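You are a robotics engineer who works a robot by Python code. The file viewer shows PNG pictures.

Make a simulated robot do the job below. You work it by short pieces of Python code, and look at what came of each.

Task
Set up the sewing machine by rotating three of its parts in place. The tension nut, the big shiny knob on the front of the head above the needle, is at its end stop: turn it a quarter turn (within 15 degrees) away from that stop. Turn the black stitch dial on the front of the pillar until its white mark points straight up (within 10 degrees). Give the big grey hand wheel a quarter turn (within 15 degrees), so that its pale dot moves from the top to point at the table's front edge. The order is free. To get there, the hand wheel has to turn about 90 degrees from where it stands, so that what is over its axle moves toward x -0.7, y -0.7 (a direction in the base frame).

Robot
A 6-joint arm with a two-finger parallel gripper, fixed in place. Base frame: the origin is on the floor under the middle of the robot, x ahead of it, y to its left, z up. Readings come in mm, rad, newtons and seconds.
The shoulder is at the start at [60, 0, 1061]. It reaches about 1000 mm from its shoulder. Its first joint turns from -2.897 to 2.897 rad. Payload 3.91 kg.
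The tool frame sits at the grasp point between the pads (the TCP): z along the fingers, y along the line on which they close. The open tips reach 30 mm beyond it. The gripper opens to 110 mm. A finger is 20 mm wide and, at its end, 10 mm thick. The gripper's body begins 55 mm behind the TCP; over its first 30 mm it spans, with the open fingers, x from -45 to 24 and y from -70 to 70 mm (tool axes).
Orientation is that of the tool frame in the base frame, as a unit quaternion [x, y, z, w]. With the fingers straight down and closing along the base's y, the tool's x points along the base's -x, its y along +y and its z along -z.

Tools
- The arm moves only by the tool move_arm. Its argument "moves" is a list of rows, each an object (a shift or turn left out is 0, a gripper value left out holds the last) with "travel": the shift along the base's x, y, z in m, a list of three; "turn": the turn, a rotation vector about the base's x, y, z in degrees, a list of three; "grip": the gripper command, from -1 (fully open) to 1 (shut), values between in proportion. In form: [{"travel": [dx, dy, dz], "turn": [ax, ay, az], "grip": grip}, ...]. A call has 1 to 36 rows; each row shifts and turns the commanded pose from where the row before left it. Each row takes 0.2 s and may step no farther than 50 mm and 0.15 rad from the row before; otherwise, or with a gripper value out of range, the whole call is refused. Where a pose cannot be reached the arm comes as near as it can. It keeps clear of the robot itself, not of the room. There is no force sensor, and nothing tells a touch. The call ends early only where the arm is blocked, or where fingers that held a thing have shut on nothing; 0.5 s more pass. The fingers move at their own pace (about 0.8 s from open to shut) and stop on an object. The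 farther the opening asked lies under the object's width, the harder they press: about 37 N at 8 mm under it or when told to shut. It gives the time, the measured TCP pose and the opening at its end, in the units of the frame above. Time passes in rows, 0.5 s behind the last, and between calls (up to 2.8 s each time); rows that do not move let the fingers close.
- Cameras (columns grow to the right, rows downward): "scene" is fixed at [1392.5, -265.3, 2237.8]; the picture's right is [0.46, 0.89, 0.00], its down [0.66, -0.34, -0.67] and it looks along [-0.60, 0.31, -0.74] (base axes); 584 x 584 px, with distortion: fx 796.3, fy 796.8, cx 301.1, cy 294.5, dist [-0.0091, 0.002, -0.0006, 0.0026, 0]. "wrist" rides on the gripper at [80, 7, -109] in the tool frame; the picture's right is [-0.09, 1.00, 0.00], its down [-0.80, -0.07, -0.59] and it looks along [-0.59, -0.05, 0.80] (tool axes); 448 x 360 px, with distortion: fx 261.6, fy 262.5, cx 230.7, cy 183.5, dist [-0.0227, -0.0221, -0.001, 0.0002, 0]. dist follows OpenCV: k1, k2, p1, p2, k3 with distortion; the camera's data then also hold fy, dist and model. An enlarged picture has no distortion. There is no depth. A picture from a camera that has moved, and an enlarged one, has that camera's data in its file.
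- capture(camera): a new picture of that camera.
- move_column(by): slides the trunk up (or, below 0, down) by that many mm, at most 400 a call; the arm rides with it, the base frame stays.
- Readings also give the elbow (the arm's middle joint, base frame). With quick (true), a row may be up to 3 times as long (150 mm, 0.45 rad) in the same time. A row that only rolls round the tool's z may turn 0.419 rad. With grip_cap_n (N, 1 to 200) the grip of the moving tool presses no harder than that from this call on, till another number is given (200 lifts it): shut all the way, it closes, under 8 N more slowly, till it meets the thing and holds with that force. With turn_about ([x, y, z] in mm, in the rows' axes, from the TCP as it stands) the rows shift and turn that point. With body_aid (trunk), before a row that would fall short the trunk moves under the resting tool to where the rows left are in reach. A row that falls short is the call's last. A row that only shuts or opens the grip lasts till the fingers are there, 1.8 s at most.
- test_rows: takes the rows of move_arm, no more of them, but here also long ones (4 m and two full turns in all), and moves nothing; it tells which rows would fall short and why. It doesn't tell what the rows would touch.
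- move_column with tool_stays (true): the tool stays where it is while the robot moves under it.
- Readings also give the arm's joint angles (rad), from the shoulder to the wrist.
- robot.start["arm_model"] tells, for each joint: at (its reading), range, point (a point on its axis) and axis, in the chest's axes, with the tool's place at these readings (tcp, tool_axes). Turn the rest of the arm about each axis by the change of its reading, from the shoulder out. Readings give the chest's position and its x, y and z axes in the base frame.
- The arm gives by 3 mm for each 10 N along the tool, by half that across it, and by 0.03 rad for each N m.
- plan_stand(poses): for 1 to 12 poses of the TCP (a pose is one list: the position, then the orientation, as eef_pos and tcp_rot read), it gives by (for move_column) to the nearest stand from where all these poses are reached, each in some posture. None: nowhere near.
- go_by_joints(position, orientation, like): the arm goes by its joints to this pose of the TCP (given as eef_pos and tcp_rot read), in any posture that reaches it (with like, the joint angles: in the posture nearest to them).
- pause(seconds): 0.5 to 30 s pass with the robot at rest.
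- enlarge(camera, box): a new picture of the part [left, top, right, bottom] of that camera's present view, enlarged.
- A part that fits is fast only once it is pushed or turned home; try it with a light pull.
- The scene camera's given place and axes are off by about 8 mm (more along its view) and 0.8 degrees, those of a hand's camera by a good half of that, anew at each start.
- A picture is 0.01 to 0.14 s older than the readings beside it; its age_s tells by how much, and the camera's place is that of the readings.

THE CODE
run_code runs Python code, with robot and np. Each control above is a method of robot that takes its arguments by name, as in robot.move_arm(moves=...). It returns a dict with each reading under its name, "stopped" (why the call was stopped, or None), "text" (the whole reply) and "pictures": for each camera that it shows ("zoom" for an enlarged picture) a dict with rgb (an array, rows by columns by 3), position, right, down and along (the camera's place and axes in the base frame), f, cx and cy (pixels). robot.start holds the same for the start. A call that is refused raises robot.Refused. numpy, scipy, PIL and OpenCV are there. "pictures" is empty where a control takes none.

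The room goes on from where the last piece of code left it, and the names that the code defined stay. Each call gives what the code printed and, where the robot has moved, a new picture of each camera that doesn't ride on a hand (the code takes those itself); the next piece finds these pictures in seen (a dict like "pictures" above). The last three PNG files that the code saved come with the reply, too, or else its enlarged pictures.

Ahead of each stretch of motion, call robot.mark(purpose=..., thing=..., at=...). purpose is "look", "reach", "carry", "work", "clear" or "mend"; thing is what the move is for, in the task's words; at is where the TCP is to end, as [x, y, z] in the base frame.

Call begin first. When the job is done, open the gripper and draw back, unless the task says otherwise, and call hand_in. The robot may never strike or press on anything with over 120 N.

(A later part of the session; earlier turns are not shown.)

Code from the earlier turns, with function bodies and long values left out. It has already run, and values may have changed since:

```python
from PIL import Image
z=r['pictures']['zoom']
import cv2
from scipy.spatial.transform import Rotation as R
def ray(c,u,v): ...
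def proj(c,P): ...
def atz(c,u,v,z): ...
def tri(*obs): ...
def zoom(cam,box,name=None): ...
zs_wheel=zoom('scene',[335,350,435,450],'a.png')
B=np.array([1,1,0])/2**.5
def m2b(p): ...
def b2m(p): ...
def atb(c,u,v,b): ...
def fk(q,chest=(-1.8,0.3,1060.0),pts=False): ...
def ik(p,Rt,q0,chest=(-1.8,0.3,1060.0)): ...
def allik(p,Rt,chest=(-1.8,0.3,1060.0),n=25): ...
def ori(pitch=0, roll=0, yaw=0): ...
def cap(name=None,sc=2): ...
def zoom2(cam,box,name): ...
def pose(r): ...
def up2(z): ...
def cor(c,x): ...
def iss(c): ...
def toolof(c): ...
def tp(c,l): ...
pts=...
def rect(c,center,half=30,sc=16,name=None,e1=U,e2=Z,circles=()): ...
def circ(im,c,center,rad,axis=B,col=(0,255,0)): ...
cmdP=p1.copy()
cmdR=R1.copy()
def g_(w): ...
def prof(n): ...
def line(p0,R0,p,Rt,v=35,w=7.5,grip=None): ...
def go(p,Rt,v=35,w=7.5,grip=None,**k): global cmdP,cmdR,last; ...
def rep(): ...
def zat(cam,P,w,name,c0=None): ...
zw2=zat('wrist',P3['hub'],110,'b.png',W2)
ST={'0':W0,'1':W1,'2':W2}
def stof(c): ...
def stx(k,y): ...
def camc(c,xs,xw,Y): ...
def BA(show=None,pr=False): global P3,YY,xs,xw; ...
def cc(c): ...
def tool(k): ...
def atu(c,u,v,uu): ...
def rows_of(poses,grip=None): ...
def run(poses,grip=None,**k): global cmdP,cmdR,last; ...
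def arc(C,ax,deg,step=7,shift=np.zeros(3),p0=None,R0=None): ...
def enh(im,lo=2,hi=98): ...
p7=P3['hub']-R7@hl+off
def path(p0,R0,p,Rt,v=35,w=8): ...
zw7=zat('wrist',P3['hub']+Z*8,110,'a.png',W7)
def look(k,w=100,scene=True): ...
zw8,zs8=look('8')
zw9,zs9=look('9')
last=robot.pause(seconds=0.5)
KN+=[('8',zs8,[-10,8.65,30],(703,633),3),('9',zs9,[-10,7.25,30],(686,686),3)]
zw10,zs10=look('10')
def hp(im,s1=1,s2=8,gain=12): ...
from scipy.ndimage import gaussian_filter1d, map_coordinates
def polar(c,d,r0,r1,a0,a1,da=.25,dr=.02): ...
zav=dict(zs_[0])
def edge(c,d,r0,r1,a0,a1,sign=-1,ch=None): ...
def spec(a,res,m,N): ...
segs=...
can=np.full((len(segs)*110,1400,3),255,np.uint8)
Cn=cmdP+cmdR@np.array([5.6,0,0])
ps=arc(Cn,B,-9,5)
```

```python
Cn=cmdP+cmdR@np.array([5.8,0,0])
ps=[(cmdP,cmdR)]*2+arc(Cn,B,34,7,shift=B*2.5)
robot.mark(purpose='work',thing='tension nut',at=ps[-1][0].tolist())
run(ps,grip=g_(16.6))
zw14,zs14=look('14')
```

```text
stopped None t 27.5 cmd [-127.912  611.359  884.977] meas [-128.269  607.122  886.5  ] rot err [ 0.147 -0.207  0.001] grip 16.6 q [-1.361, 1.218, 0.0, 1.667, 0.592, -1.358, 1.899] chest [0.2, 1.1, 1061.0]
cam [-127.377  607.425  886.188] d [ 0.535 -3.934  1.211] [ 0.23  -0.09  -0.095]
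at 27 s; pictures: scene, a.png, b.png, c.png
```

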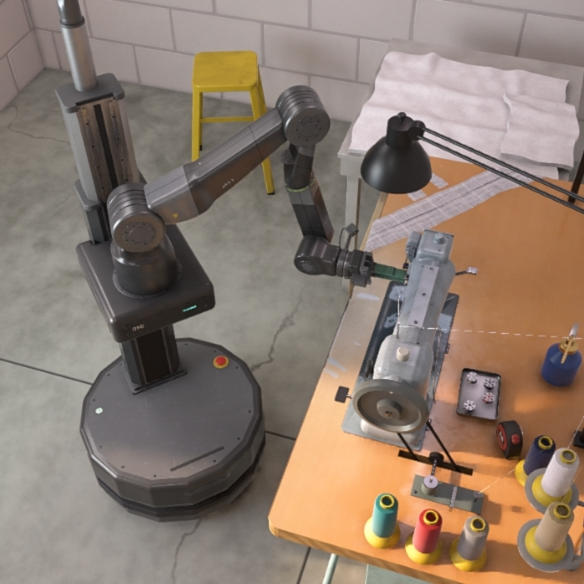

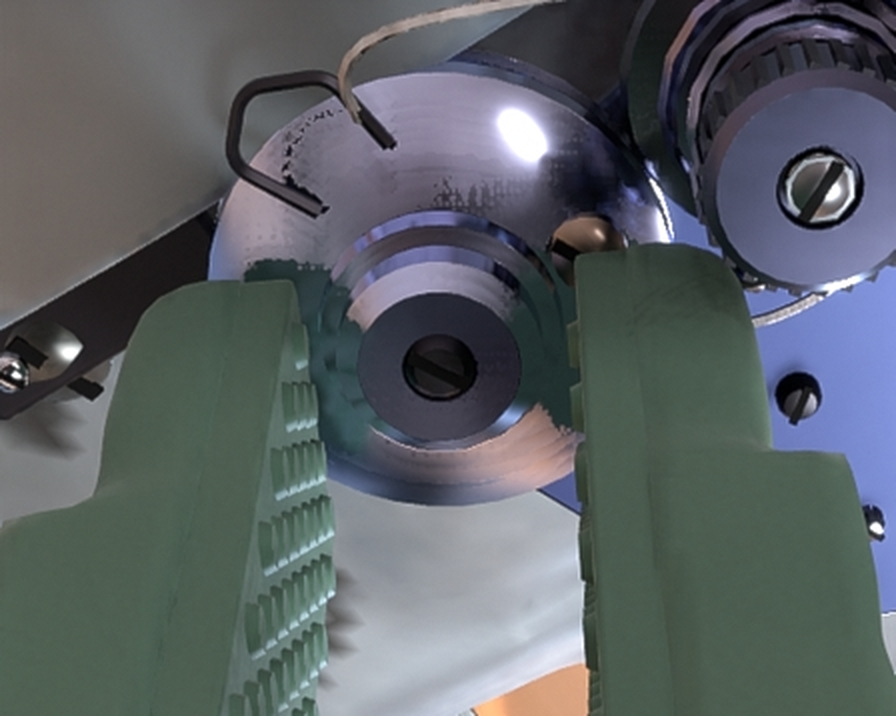

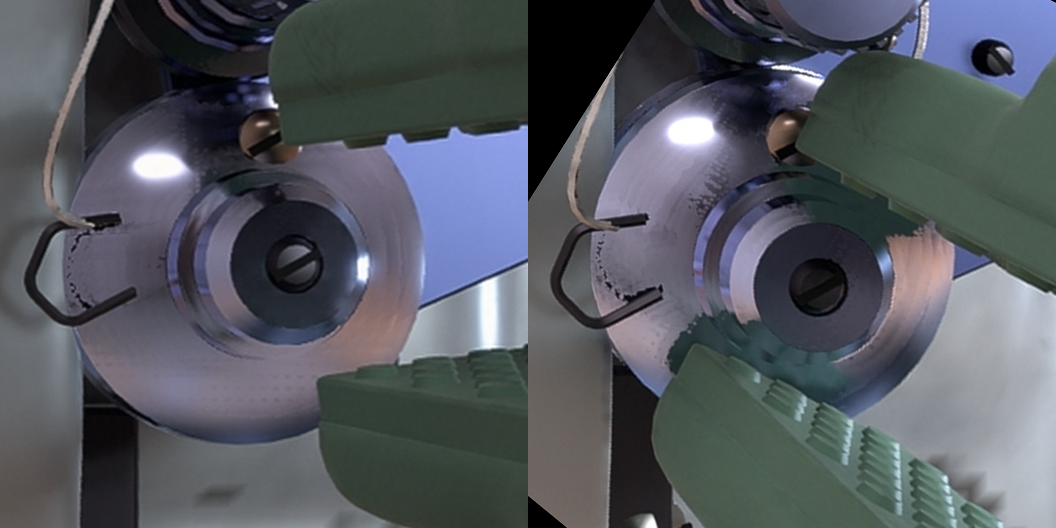

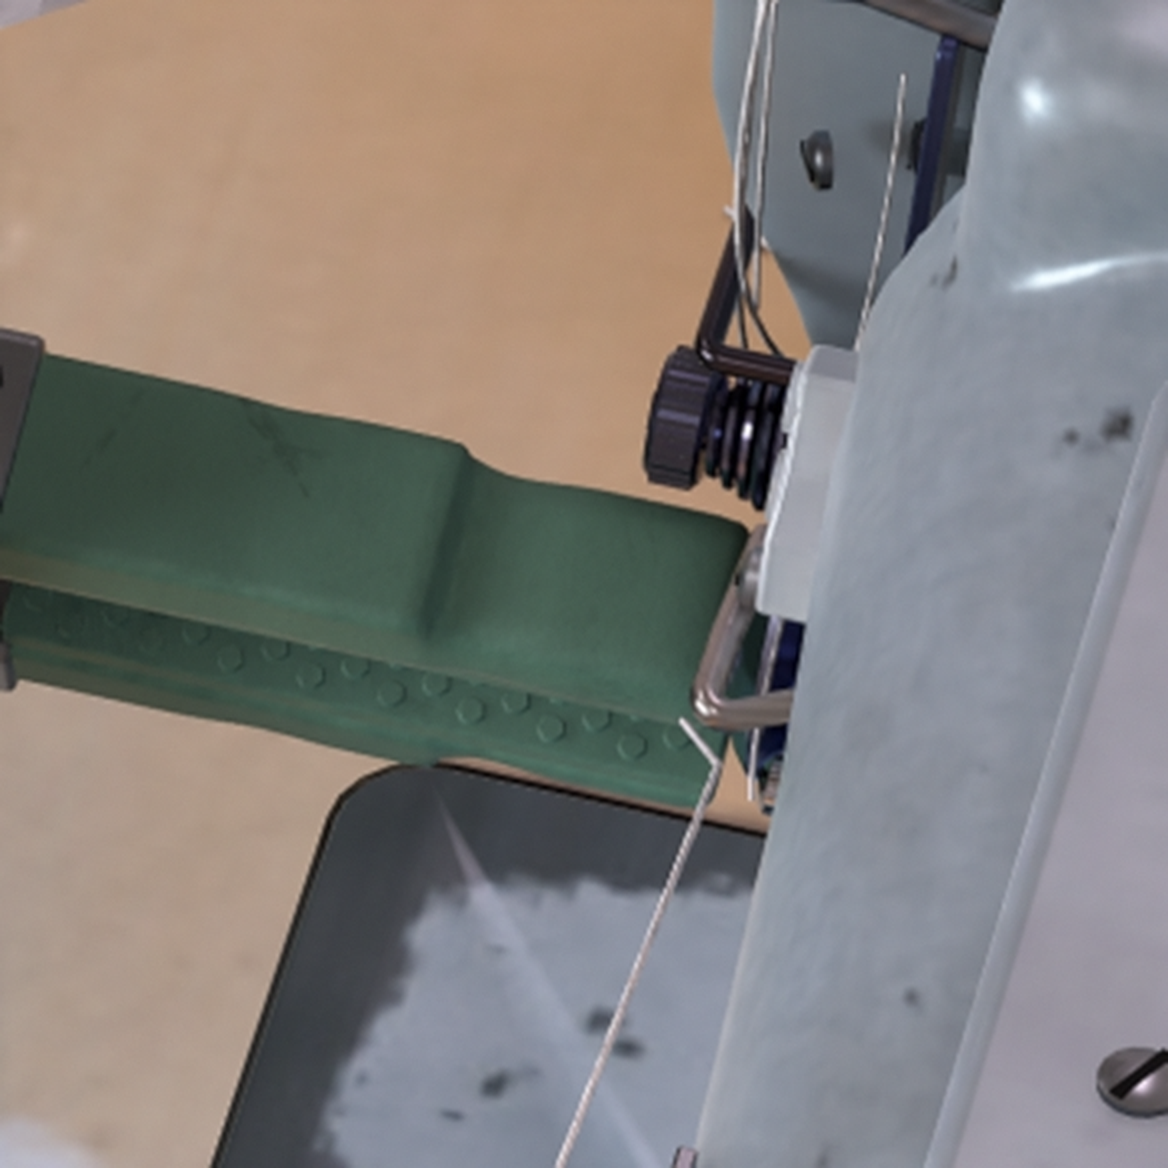

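```python
Cn=cmdP+cmdR@np.array([5.8,0,0])
ps=arc(Cn,B,-12,7)
robot.mark(purpose='work',thing='tension nut',at=ps[-1][0].tolist())
run(ps)
zw15,zs15=look('15',scene=False)
Wf=cap('c.png')
```

```text
stopped None t 28.3 cmd [-127.477  611.359  886.109] meas [-128.693  608.678  886.4  ] rot err [-0.034  0.117 -0.116] grip 17.0 q [-1.361, 1.216, 0.0, 1.667, 0.593, -1.354, 1.693] chest [0.1, 0.7, 1061.1]
cam [-126.773  608.02   887.104] d [ 0.704 -3.339  0.995] [ 0.067  0.27  -0.067]
at 28 s; pictures: scene, a.png, b.png, c.png
```

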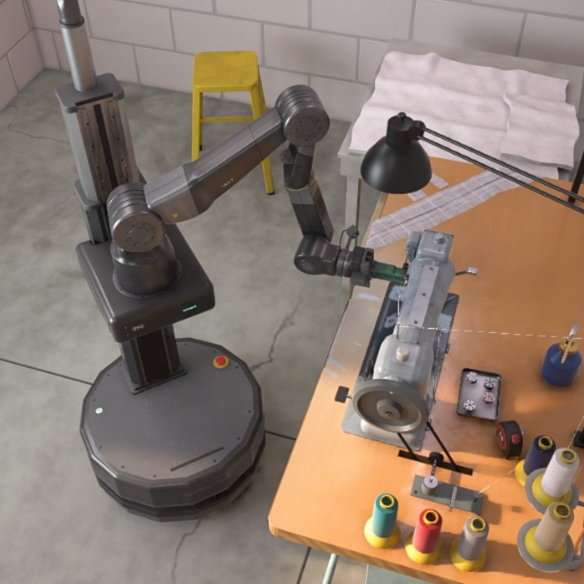

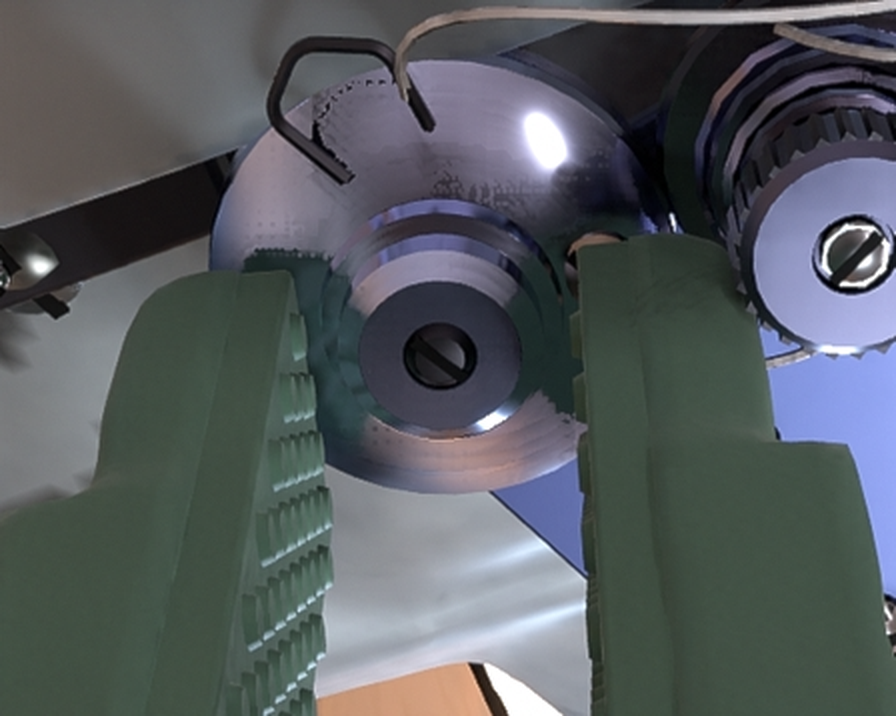

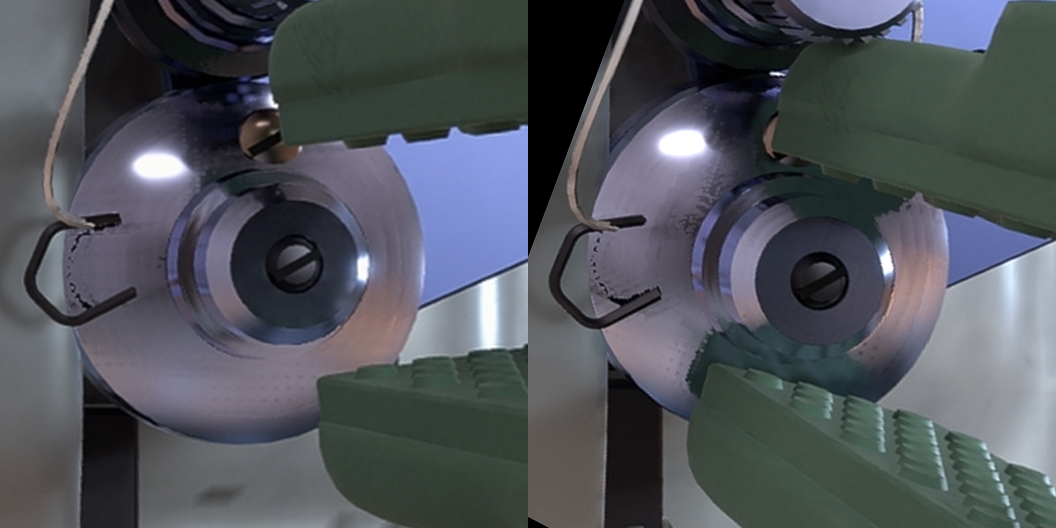

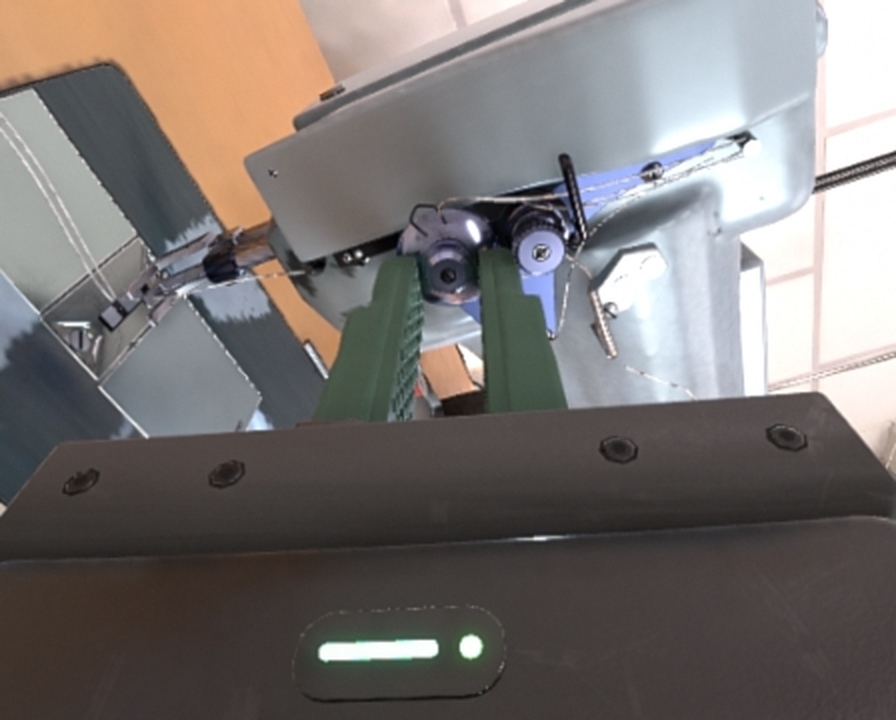

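```python
p,Rt=tool('7');off=p7-p;print(b2m(off))
R16=ori(0,-88);p16=P3['small']-R16@np.array([0,0,30+3.5])+off
pa=cmdP-B*((cmdP-p16)@B+.5)
ps=[(cmdP+(pa-cmdP)*.6,cmdR),(pa,cmdR)]+[(pa+(p16-pa)*f,ori(0,-75-13*f)) for f in (.1,.45,.85,1)]
robot.mark(purpose='reach',thing='tension nut',at=p16.tolist())
run(ps,grip=[g_(16.6)]*3+[g_(21)]*3)
def look2(k,w=100,scene=True):
    W=cap();ST[k]=W;p,Rt=toolof(W);print('cam',b2m(p),'d',b2m(p-cmdP),b2m(np.degrees(R.from_matrix(Rt@cmdR.T).as_rotvec())))
    zw=zat('wrist',P3['small'],w,'a.png',W)
    a=rect(zw7,P3['small'],14,18);b=rect(zw,P3['small'],14,18);Image.fromarray(np.hstack([a,b])).save('b.png')
    zs=zat('scene',P3['hub']-B*10,50,'c.png') if scene else None
    return zw,zs
zw16,zs16=look2('16')
```

```text
[-1.603 -0.887 -1.246]
stopped None t 29.9 cmd [-133.617  592.631  914.141] meas [-134.562  592.626  915.6  ] rot err [-0.069  0.076  0.104] grip 20.9 q [-1.395, 1.14, 0.0, 1.726, 0.627, -1.346, 1.447] chest [1.0, 1.9, 1061.3]
cam [-133.241  592.587  915.575] d [ 0.376 -0.044  1.434] [-0.07   0.146  0.006]
at 30 s; pictures: scene, a.png, b.png, c.png
```

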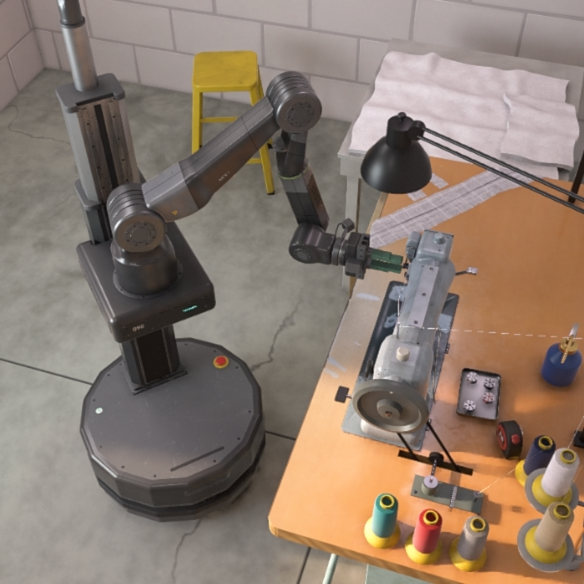

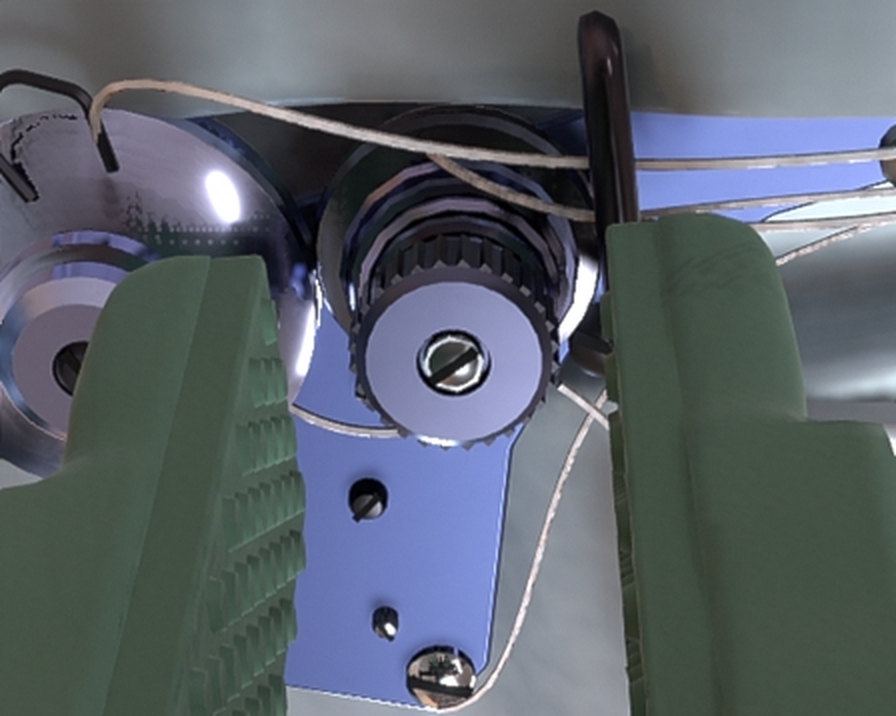

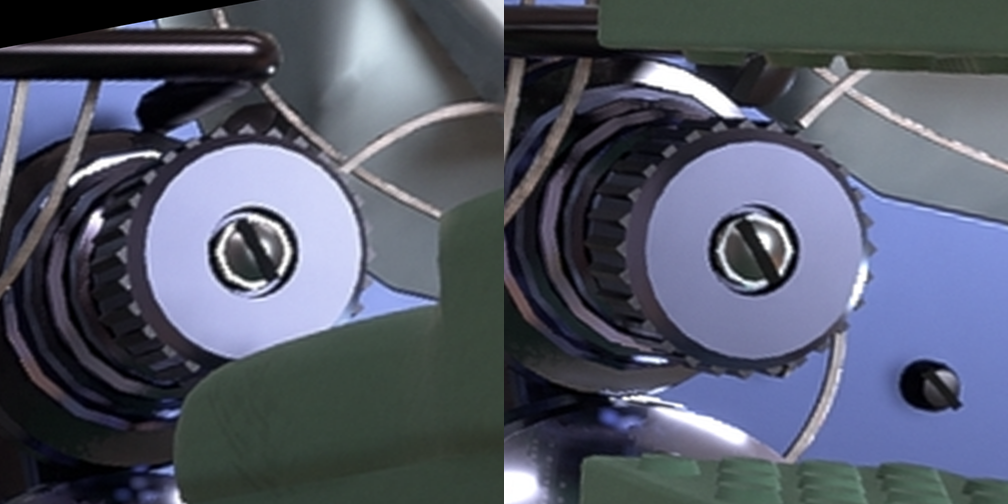

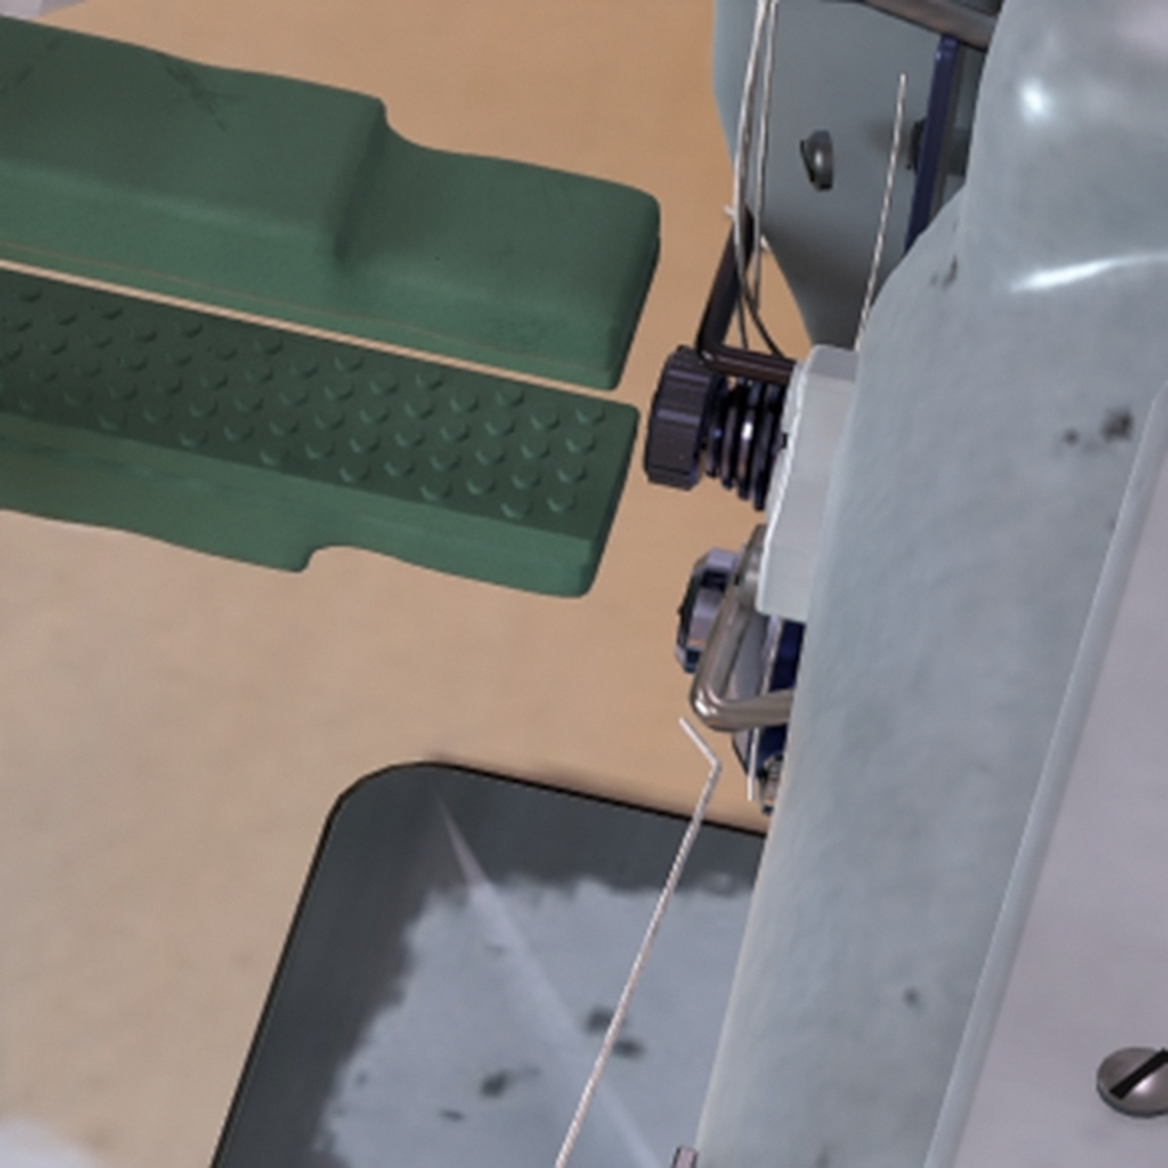

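```python
for k in ['3','11','12','13','14','15']: ST.pop(k,None)
pts['small']+=[(zw16,453,361,2)];pts['wtip']+=[(zw16,597,28,4)];pts['wbend']+=[(zw7,857,402,4)]
KN+=[('16',zw16,[10,-11.05,30],(262,254),3),('16',zw16,[10,11.05,30],(606,224),3),('16',zs16,[10,-11.05,30],(639,408),3),('16',zs16,[-10,-11.05,30],(603,540),3),('16',zs16,[-10,11.05,30],(616,391),3)]
BA(show=['small','wtip','wbend'])
p,Rt=tool('16');h=Rt.T@(P3['small']-p);print(h)
p17=cmdP+cmdR@(h-np.array([0,0,27.9]))
robot.mark(purpose='reach',thing='tension nut',at=p17.tolist())
go(p17,cmdR,v=4)
run([(cmdP,cmdR)]*2,grip=1,grip_cap_n=12)
ps=arc(cmdP,B,12,6)
robot.mark(purpose='work',thing='tension nut',at=ps[-1][0].tolist())
run(ps)
zw17,zs17=look2('17')
```

```text
xs [ -4.953   6.519 -21.144   0.218  -0.2    -0.07 ] xw [3.201 7.137 4.12  0.261 0.023 0.345] rms 0.6511357313000639 max 2.10846496654464
small [-132.072  626.993  915.43 ] [0.25  0.357 0.227]
wtip [-152.768  629.861  927.463] [0.378 0.796 0.322]
wbend [-129.879  631.233  927.599] [0.442 0.792 0.371]
[-0.769  0.004 33.739]
stopped None t 30.6 cmd [-132.849  598.471  914.119] meas [-133.431  598.566  916.   ] rot err [-0.071  0.074 -0.045] grip 20.9 q [-1.384, 1.138, 0.0, 1.716, 0.62, -1.335, 1.443] chest [1.1, 1.9, 1061.3]
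stopped None t 32.4 cmd [-132.849  598.471  914.119] meas [-133.714  598.99   915.6  ] rot err [-0.234 -0.167 -0.074] grip 13.8 q [-1.384, 1.138, 0.0, 1.714, 0.621, -1.332, 1.438] chest [1.3, 2.0, 1061.3]
stopped None t 33.2 cmd [-132.849  598.471  914.119] meas [-133.219  598.919  915.4  ] rot err [-0.031  0.063 -0.085] grip 13.8 q [-1.384, 1.14, 0.0, 1.714, 0.621, -1.337, 1.653] chest [1.4, 2.3, 1061.3]
cam [-131.094  598.699  916.211] d [1.754 0.229 2.092] [ 0.097  0.172 -0.013]
at 33 s; pictures: scene, a.png, b.png, c.png
```

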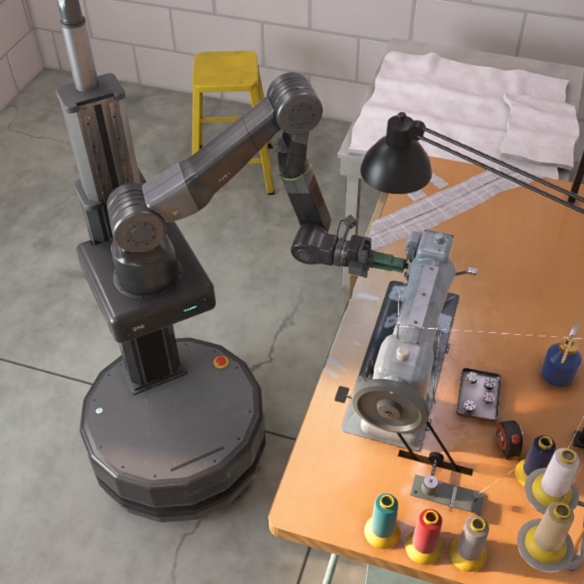

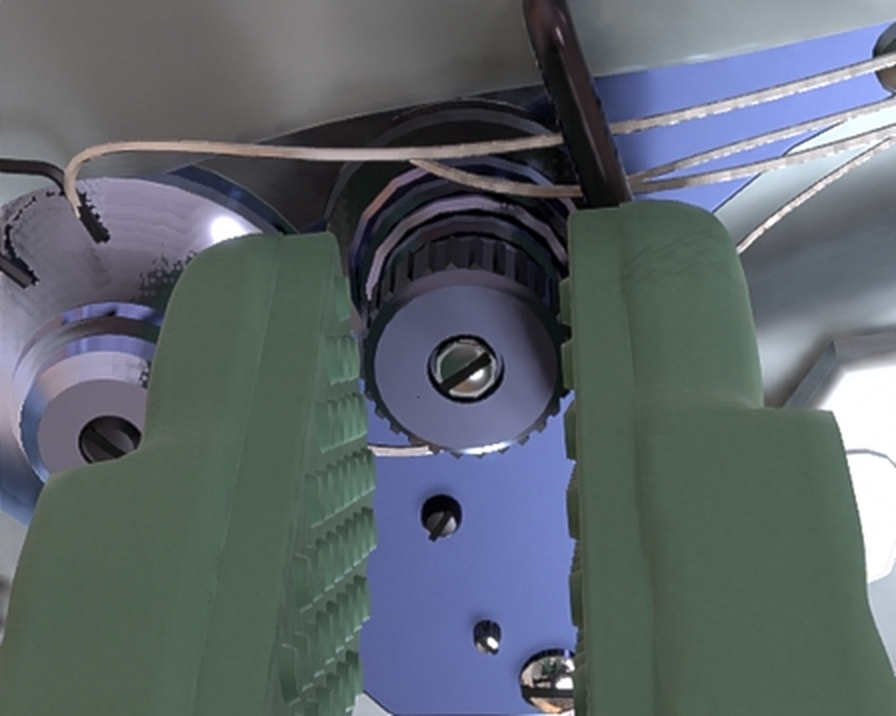

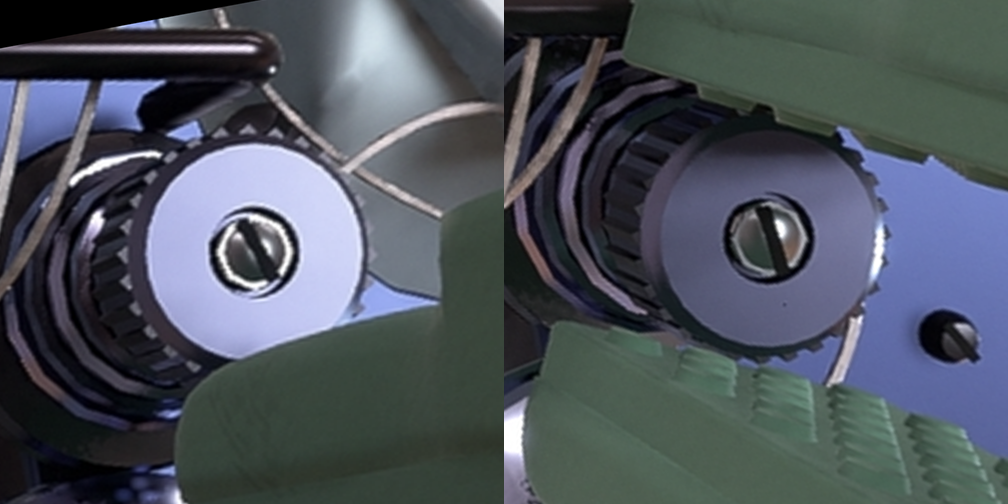

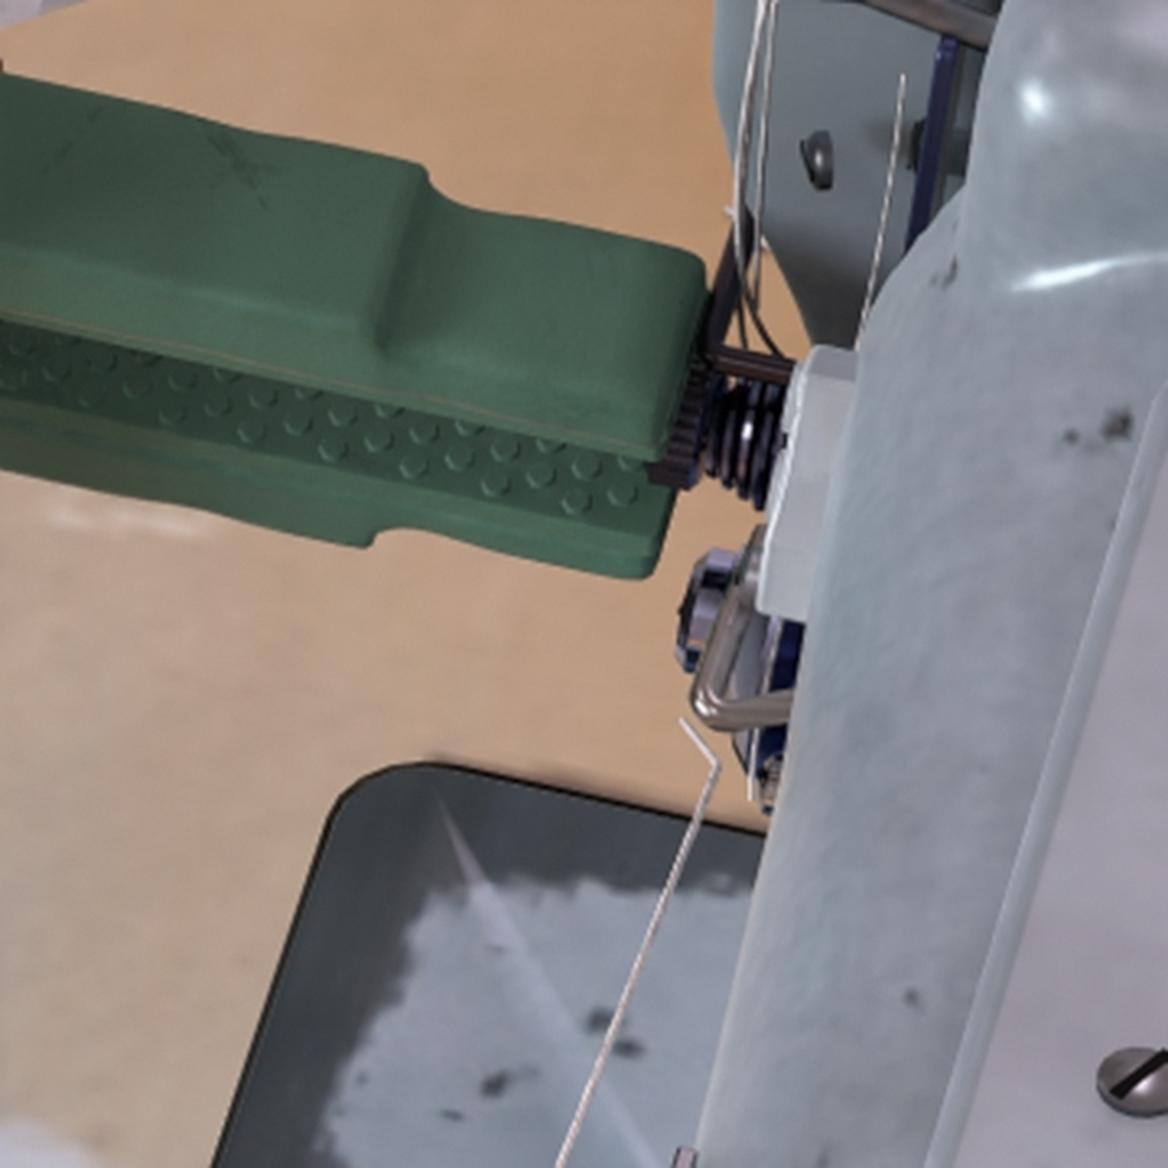

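```python
print(last['text'])
for d in [78,77,76,75,74,73]:
    t=robot.test_rows(moves=rows_of(arc(cmdP,B,d,8)))['text'];print(d,t)
    if t.startswith('every'): break
d=min(d,75)
ps=arc(cmdP,B,d,8)
robot.mark(purpose='work',thing='tension nut',at=ps[-1][0].tolist())
run(ps)
zw18,zs18=look2('18')
```

```text
t: 33.2
eef_pos: [329.3, 517.7, 915.4]
tcp_rot: [0.349, 0.615, 0.681, 0.189]
grip_width: 13.8
joint angles: [-1.384, 1.14, 0.0, 1.714, 0.621, -1.337, 1.653]
elbow: [127.3, 363.1, 1283.8]
joints allow a turn about the tool's z of: [1.222, -4.538]
trunk travel left (down, up): [-476.0, 64.0]
chest position: [1.4, 2.3, 1061.3]
chest axes: [[1.0, 0.0, -0.0003], [0.0, 1.0, -0.0023], [0.0003, 0.0023, 1.0]]
78 every row is in reach
stopped None t 35.7 cmd [-132.849  598.471  914.119] meas [-133.572  598.849  915.1  ] rot err [0.032 0.021 0.184] grip 13.8 q [-1.384, 1.141, 0.0, 1.716, 0.614, -1.339, 2.964] chest [1.2, 2.1, 1061.3]
cam [-133.054  598.839  914.745] d [-0.205  0.369  0.626] [0.075 0.124 0.074]
at 36 s; pictures: scene, a.png, b.png, c.png
```

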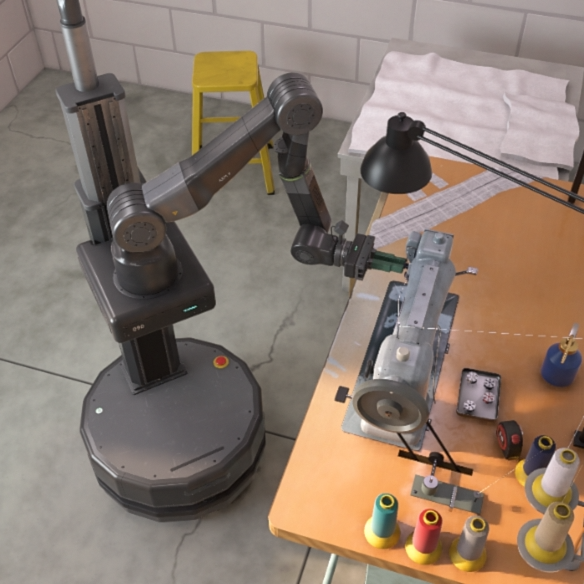

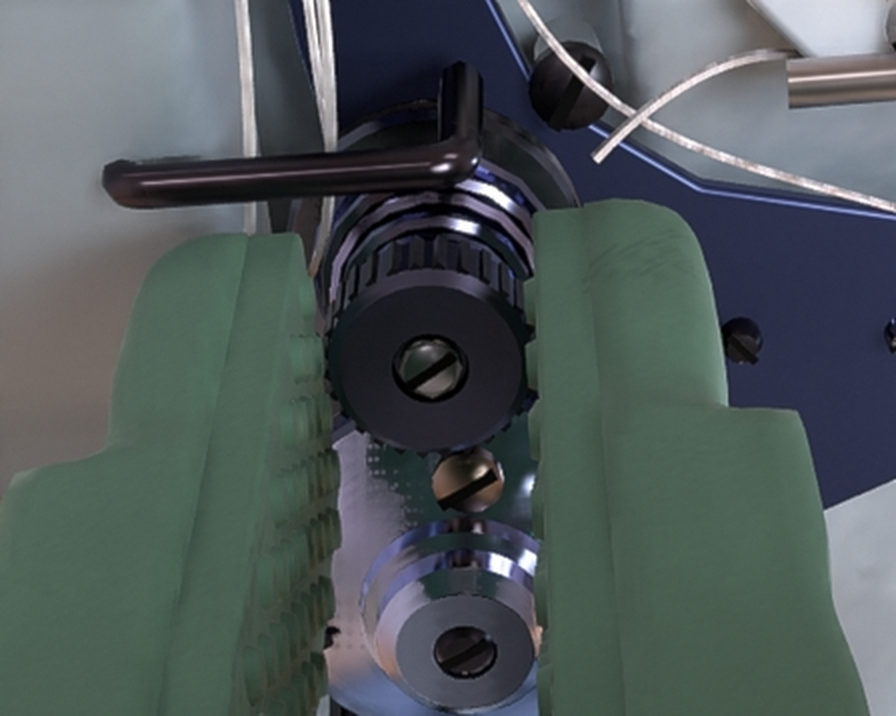

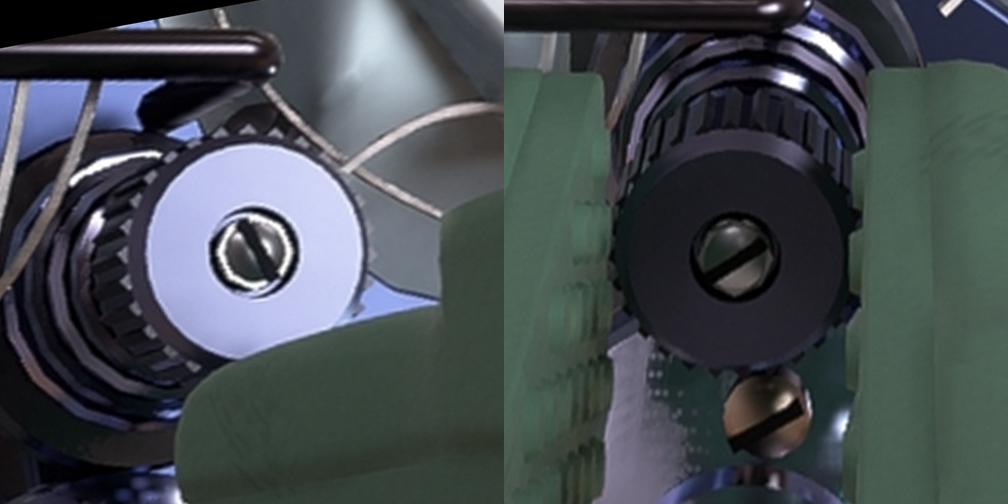

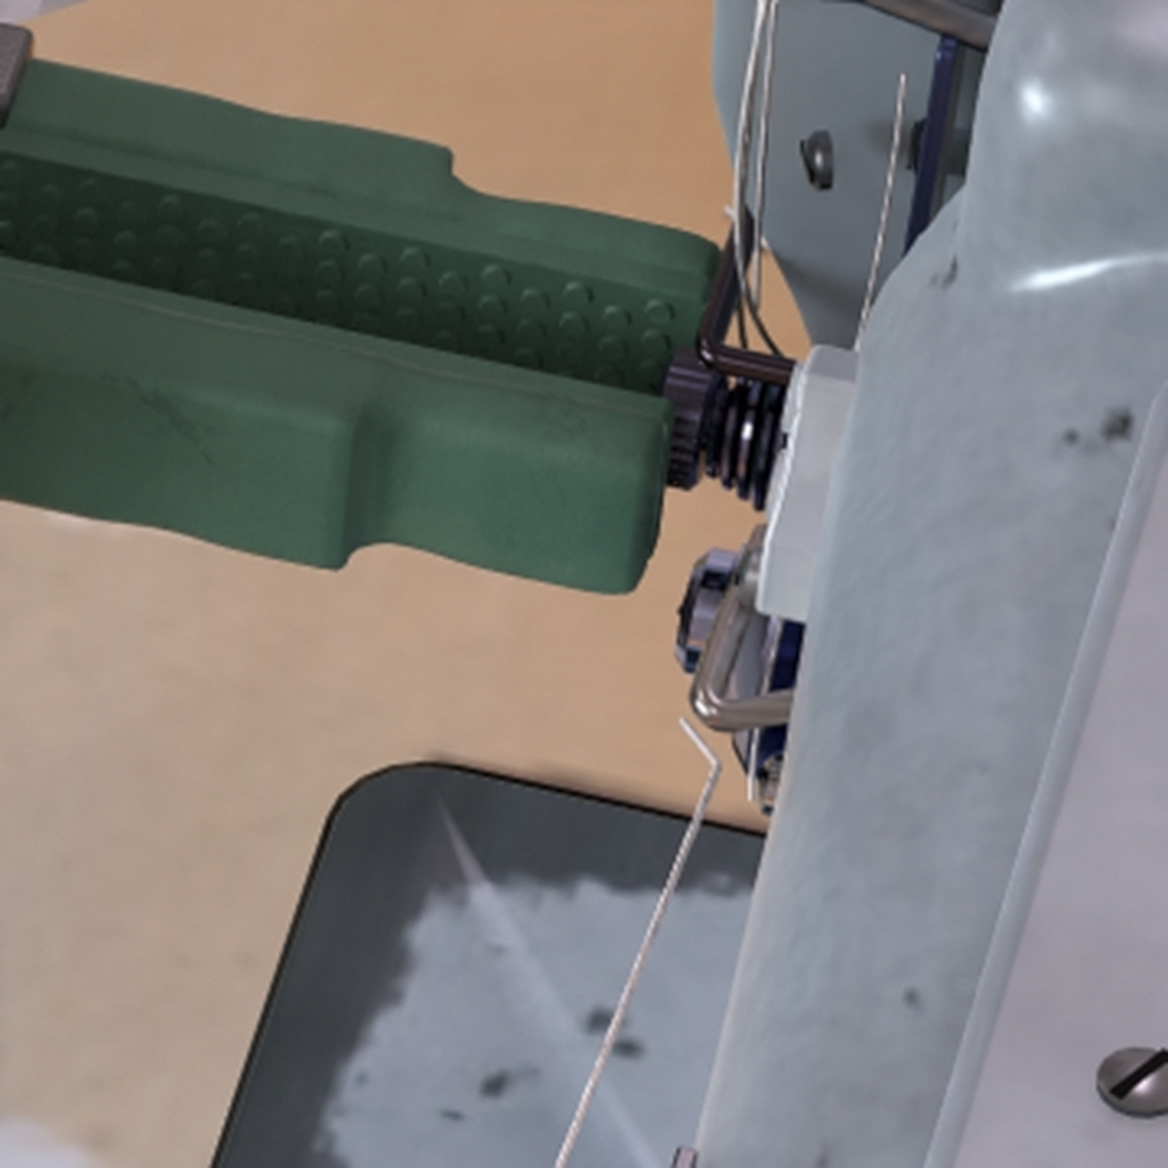

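```python
pa=cmdP-B*30
robot.mark(purpose='clear',thing='tension nut',at=pa.tolist())
run([(cmdP,cmdR)]*2+path(cmdP,cmdR,pa,cmdR,v=15),grip=g_(20))
zw19,_=look2('19',w=75,scene=False)
def slot(c,C,rad=1.7):
    im=rect(c,C,4,40).astype(np.float32).mean(2);best=[]
    t=np.linspace(-rad,rad,30)
    for a in np.arange(0,180,1.):
        d=np.array([np.cos(np.radians(a)),-np.sin(np.radians(a))]);n=np.array([d[1],-d[0]])
        o=np.arange(-1.6,1.61,.05);P=160+40*(o[:,None,None]*n+t[None,:,None]*d)
        v=map_coordinates(im,[P[...,1],P[...,0]],order=1).mean(1);best.append((np.gradient(v)**2).sum())
    return np.argmax(best)
pts['small']+=[(zw18,430,369,2)];ST.pop('17')
Cs=P3['small']
print('slot',[slot(c,Cs) for c in (zw7,zw16,zw18,zw19)])
for uu in [130,150,170,190]: print('dial',atu(zs_wheel,193,110,uu))
for uu in [180,210,240]: print('lever',atu(zs_wheel,40,258,uu),atu(zs_wheel,5,258,uu))
for uu in [170,200]: print('cap',atu(z,275,343,uu))
for uu in [260,290,320]: print('wheel',atu(zs_wheel,310,373,uu),atu(zs_wheel,328,246,uu))
print([b2m(atz(cc(z),*p_,762)) for p_ in [(245,172),(410,205),(124,538),(318,580)]])
zd0=zoom2('scene',[345,345,395,395],'c.png')
```

```text
stopped None t 37.8 cmd [-132.849  568.471  914.119] meas [-133.077  568.09   916.1  ] rot err [-0.03  -0.129  0.183] grip 20.7 q [-1.429, 1.138, 0.0, 1.785, 0.651, -1.396, 2.991] chest [1.0, 1.9, 1061.3]
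cam [-132.544  567.9    916.381] d [ 0.305 -0.57   2.262] [0.047 0.007 0.077]
slot [np.int64(120), np.int64(120), np.int64(34), np.int64(33)]
dial [130.    613.283 840.397]
dial [150.    616.762 866.928]
dial [170.    620.242 893.459]
dial [190.    623.722 919.99 ]
lever [180.    568.928 792.633] [180.    555.238 786.819]
lever [210.    575.72  835.812] [210.    562.436 830.17 ]
lever [240.    582.513 878.991] [240.    569.634 873.522]
cap [170.    687.901 979.714]
cap [ 200.     691.134 1016.978]
wheel [260.    686.42  880.776] [260.    686.523 957.001]
wheel [290.    690.013 924.824] [290.    690.113 998.595]
wheel [320.    693.606 968.872] [ 320.     693.702 1040.19 ]
[array([-221.132,  588.047,  762.   ]), array([-226.628,  762.61 ,  762.   ]), array([254.281, 588.788, 762.   ]), array([244.481, 764.028, 762.   ])]
at 38 s; pictures: scene, a.png, b.png, c.png
```

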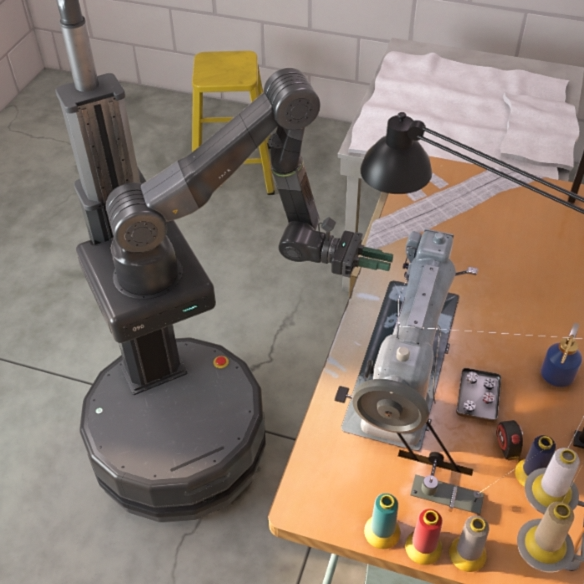

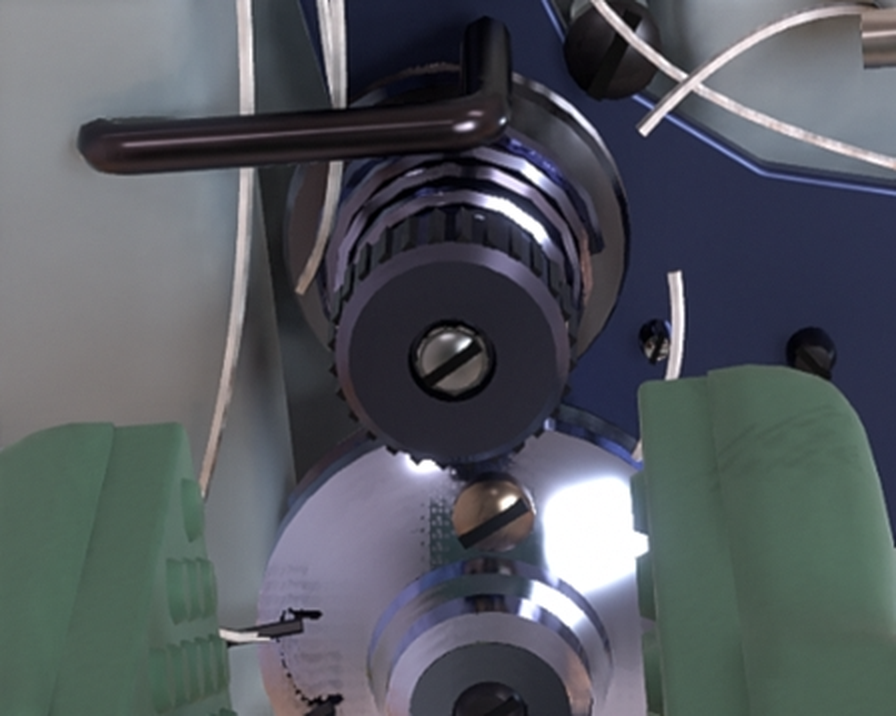

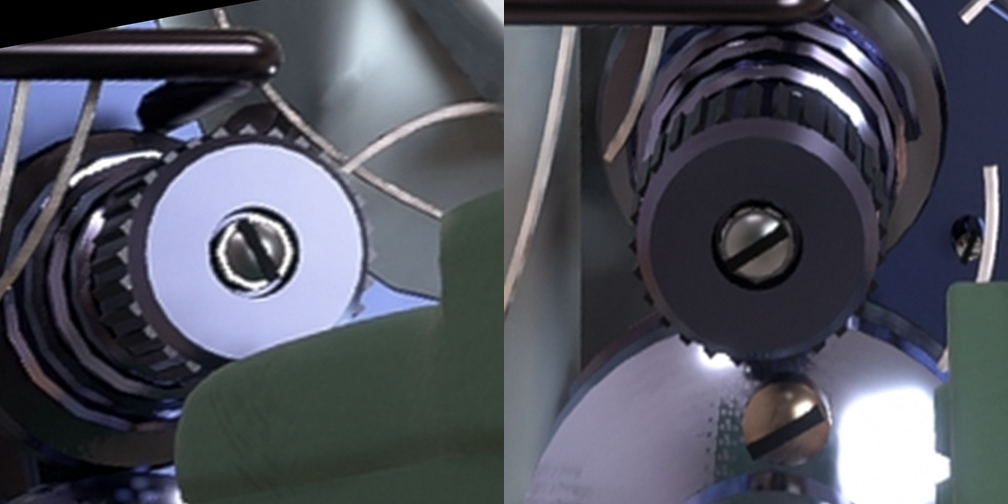

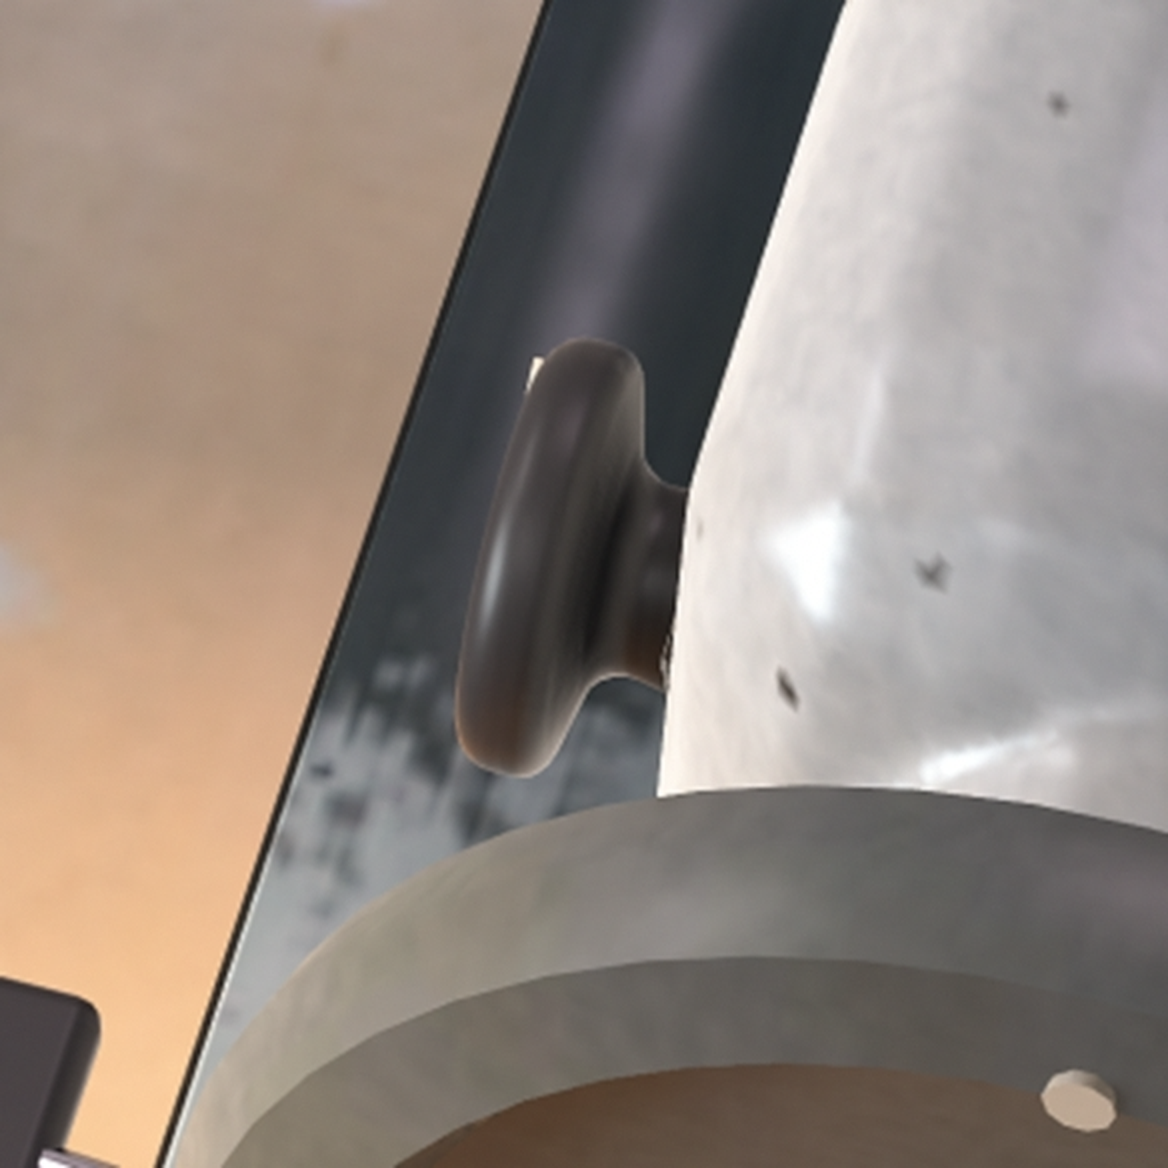

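```python
ST.pop('19',None)
p20=m2b([160,495,882]);R20=ori(0,-115)
ps=path(cmdP,cmdR,p20,R20,v=40,w=8.5)
print(robot.test_rows(moves=rows_of(ps))['text'],len(ps))
q=np.array(last['joint angles'])
for p_,R_ in ps: q,e=ik(p_,R_,q)
print(q,e)
robot.mark(purpose='reach',thing='stitch dial',at=p20.tolist())
run(ps,grip=g_(56),grip_cap_n=200)
W20=cap('a.png');ST['20']=W20
zw20=zat('wrist',m2b([160,615,880]),120,'b.png',W20)
zs20=zat('scene',p20+B*30,60,'c.png')
```

```text
every row is in reach 15
[-0.574  1.314  0.     2.111 -0.22  -1.847  1.073] 4.567221285748548e-13
stopped None t 41.2 cmd [160. 495. 882.] meas [158.463 495.045 882.5  ] rot err [-0.108  0.135  0.279] grip 56.4 q [-0.572, 1.314, 0.0, 2.119, -0.225, -1.854, 1.072] chest [1.4, 1.4, 1060.6]
at 41 s; pictures: scene, a.png, b.png, c.png
```

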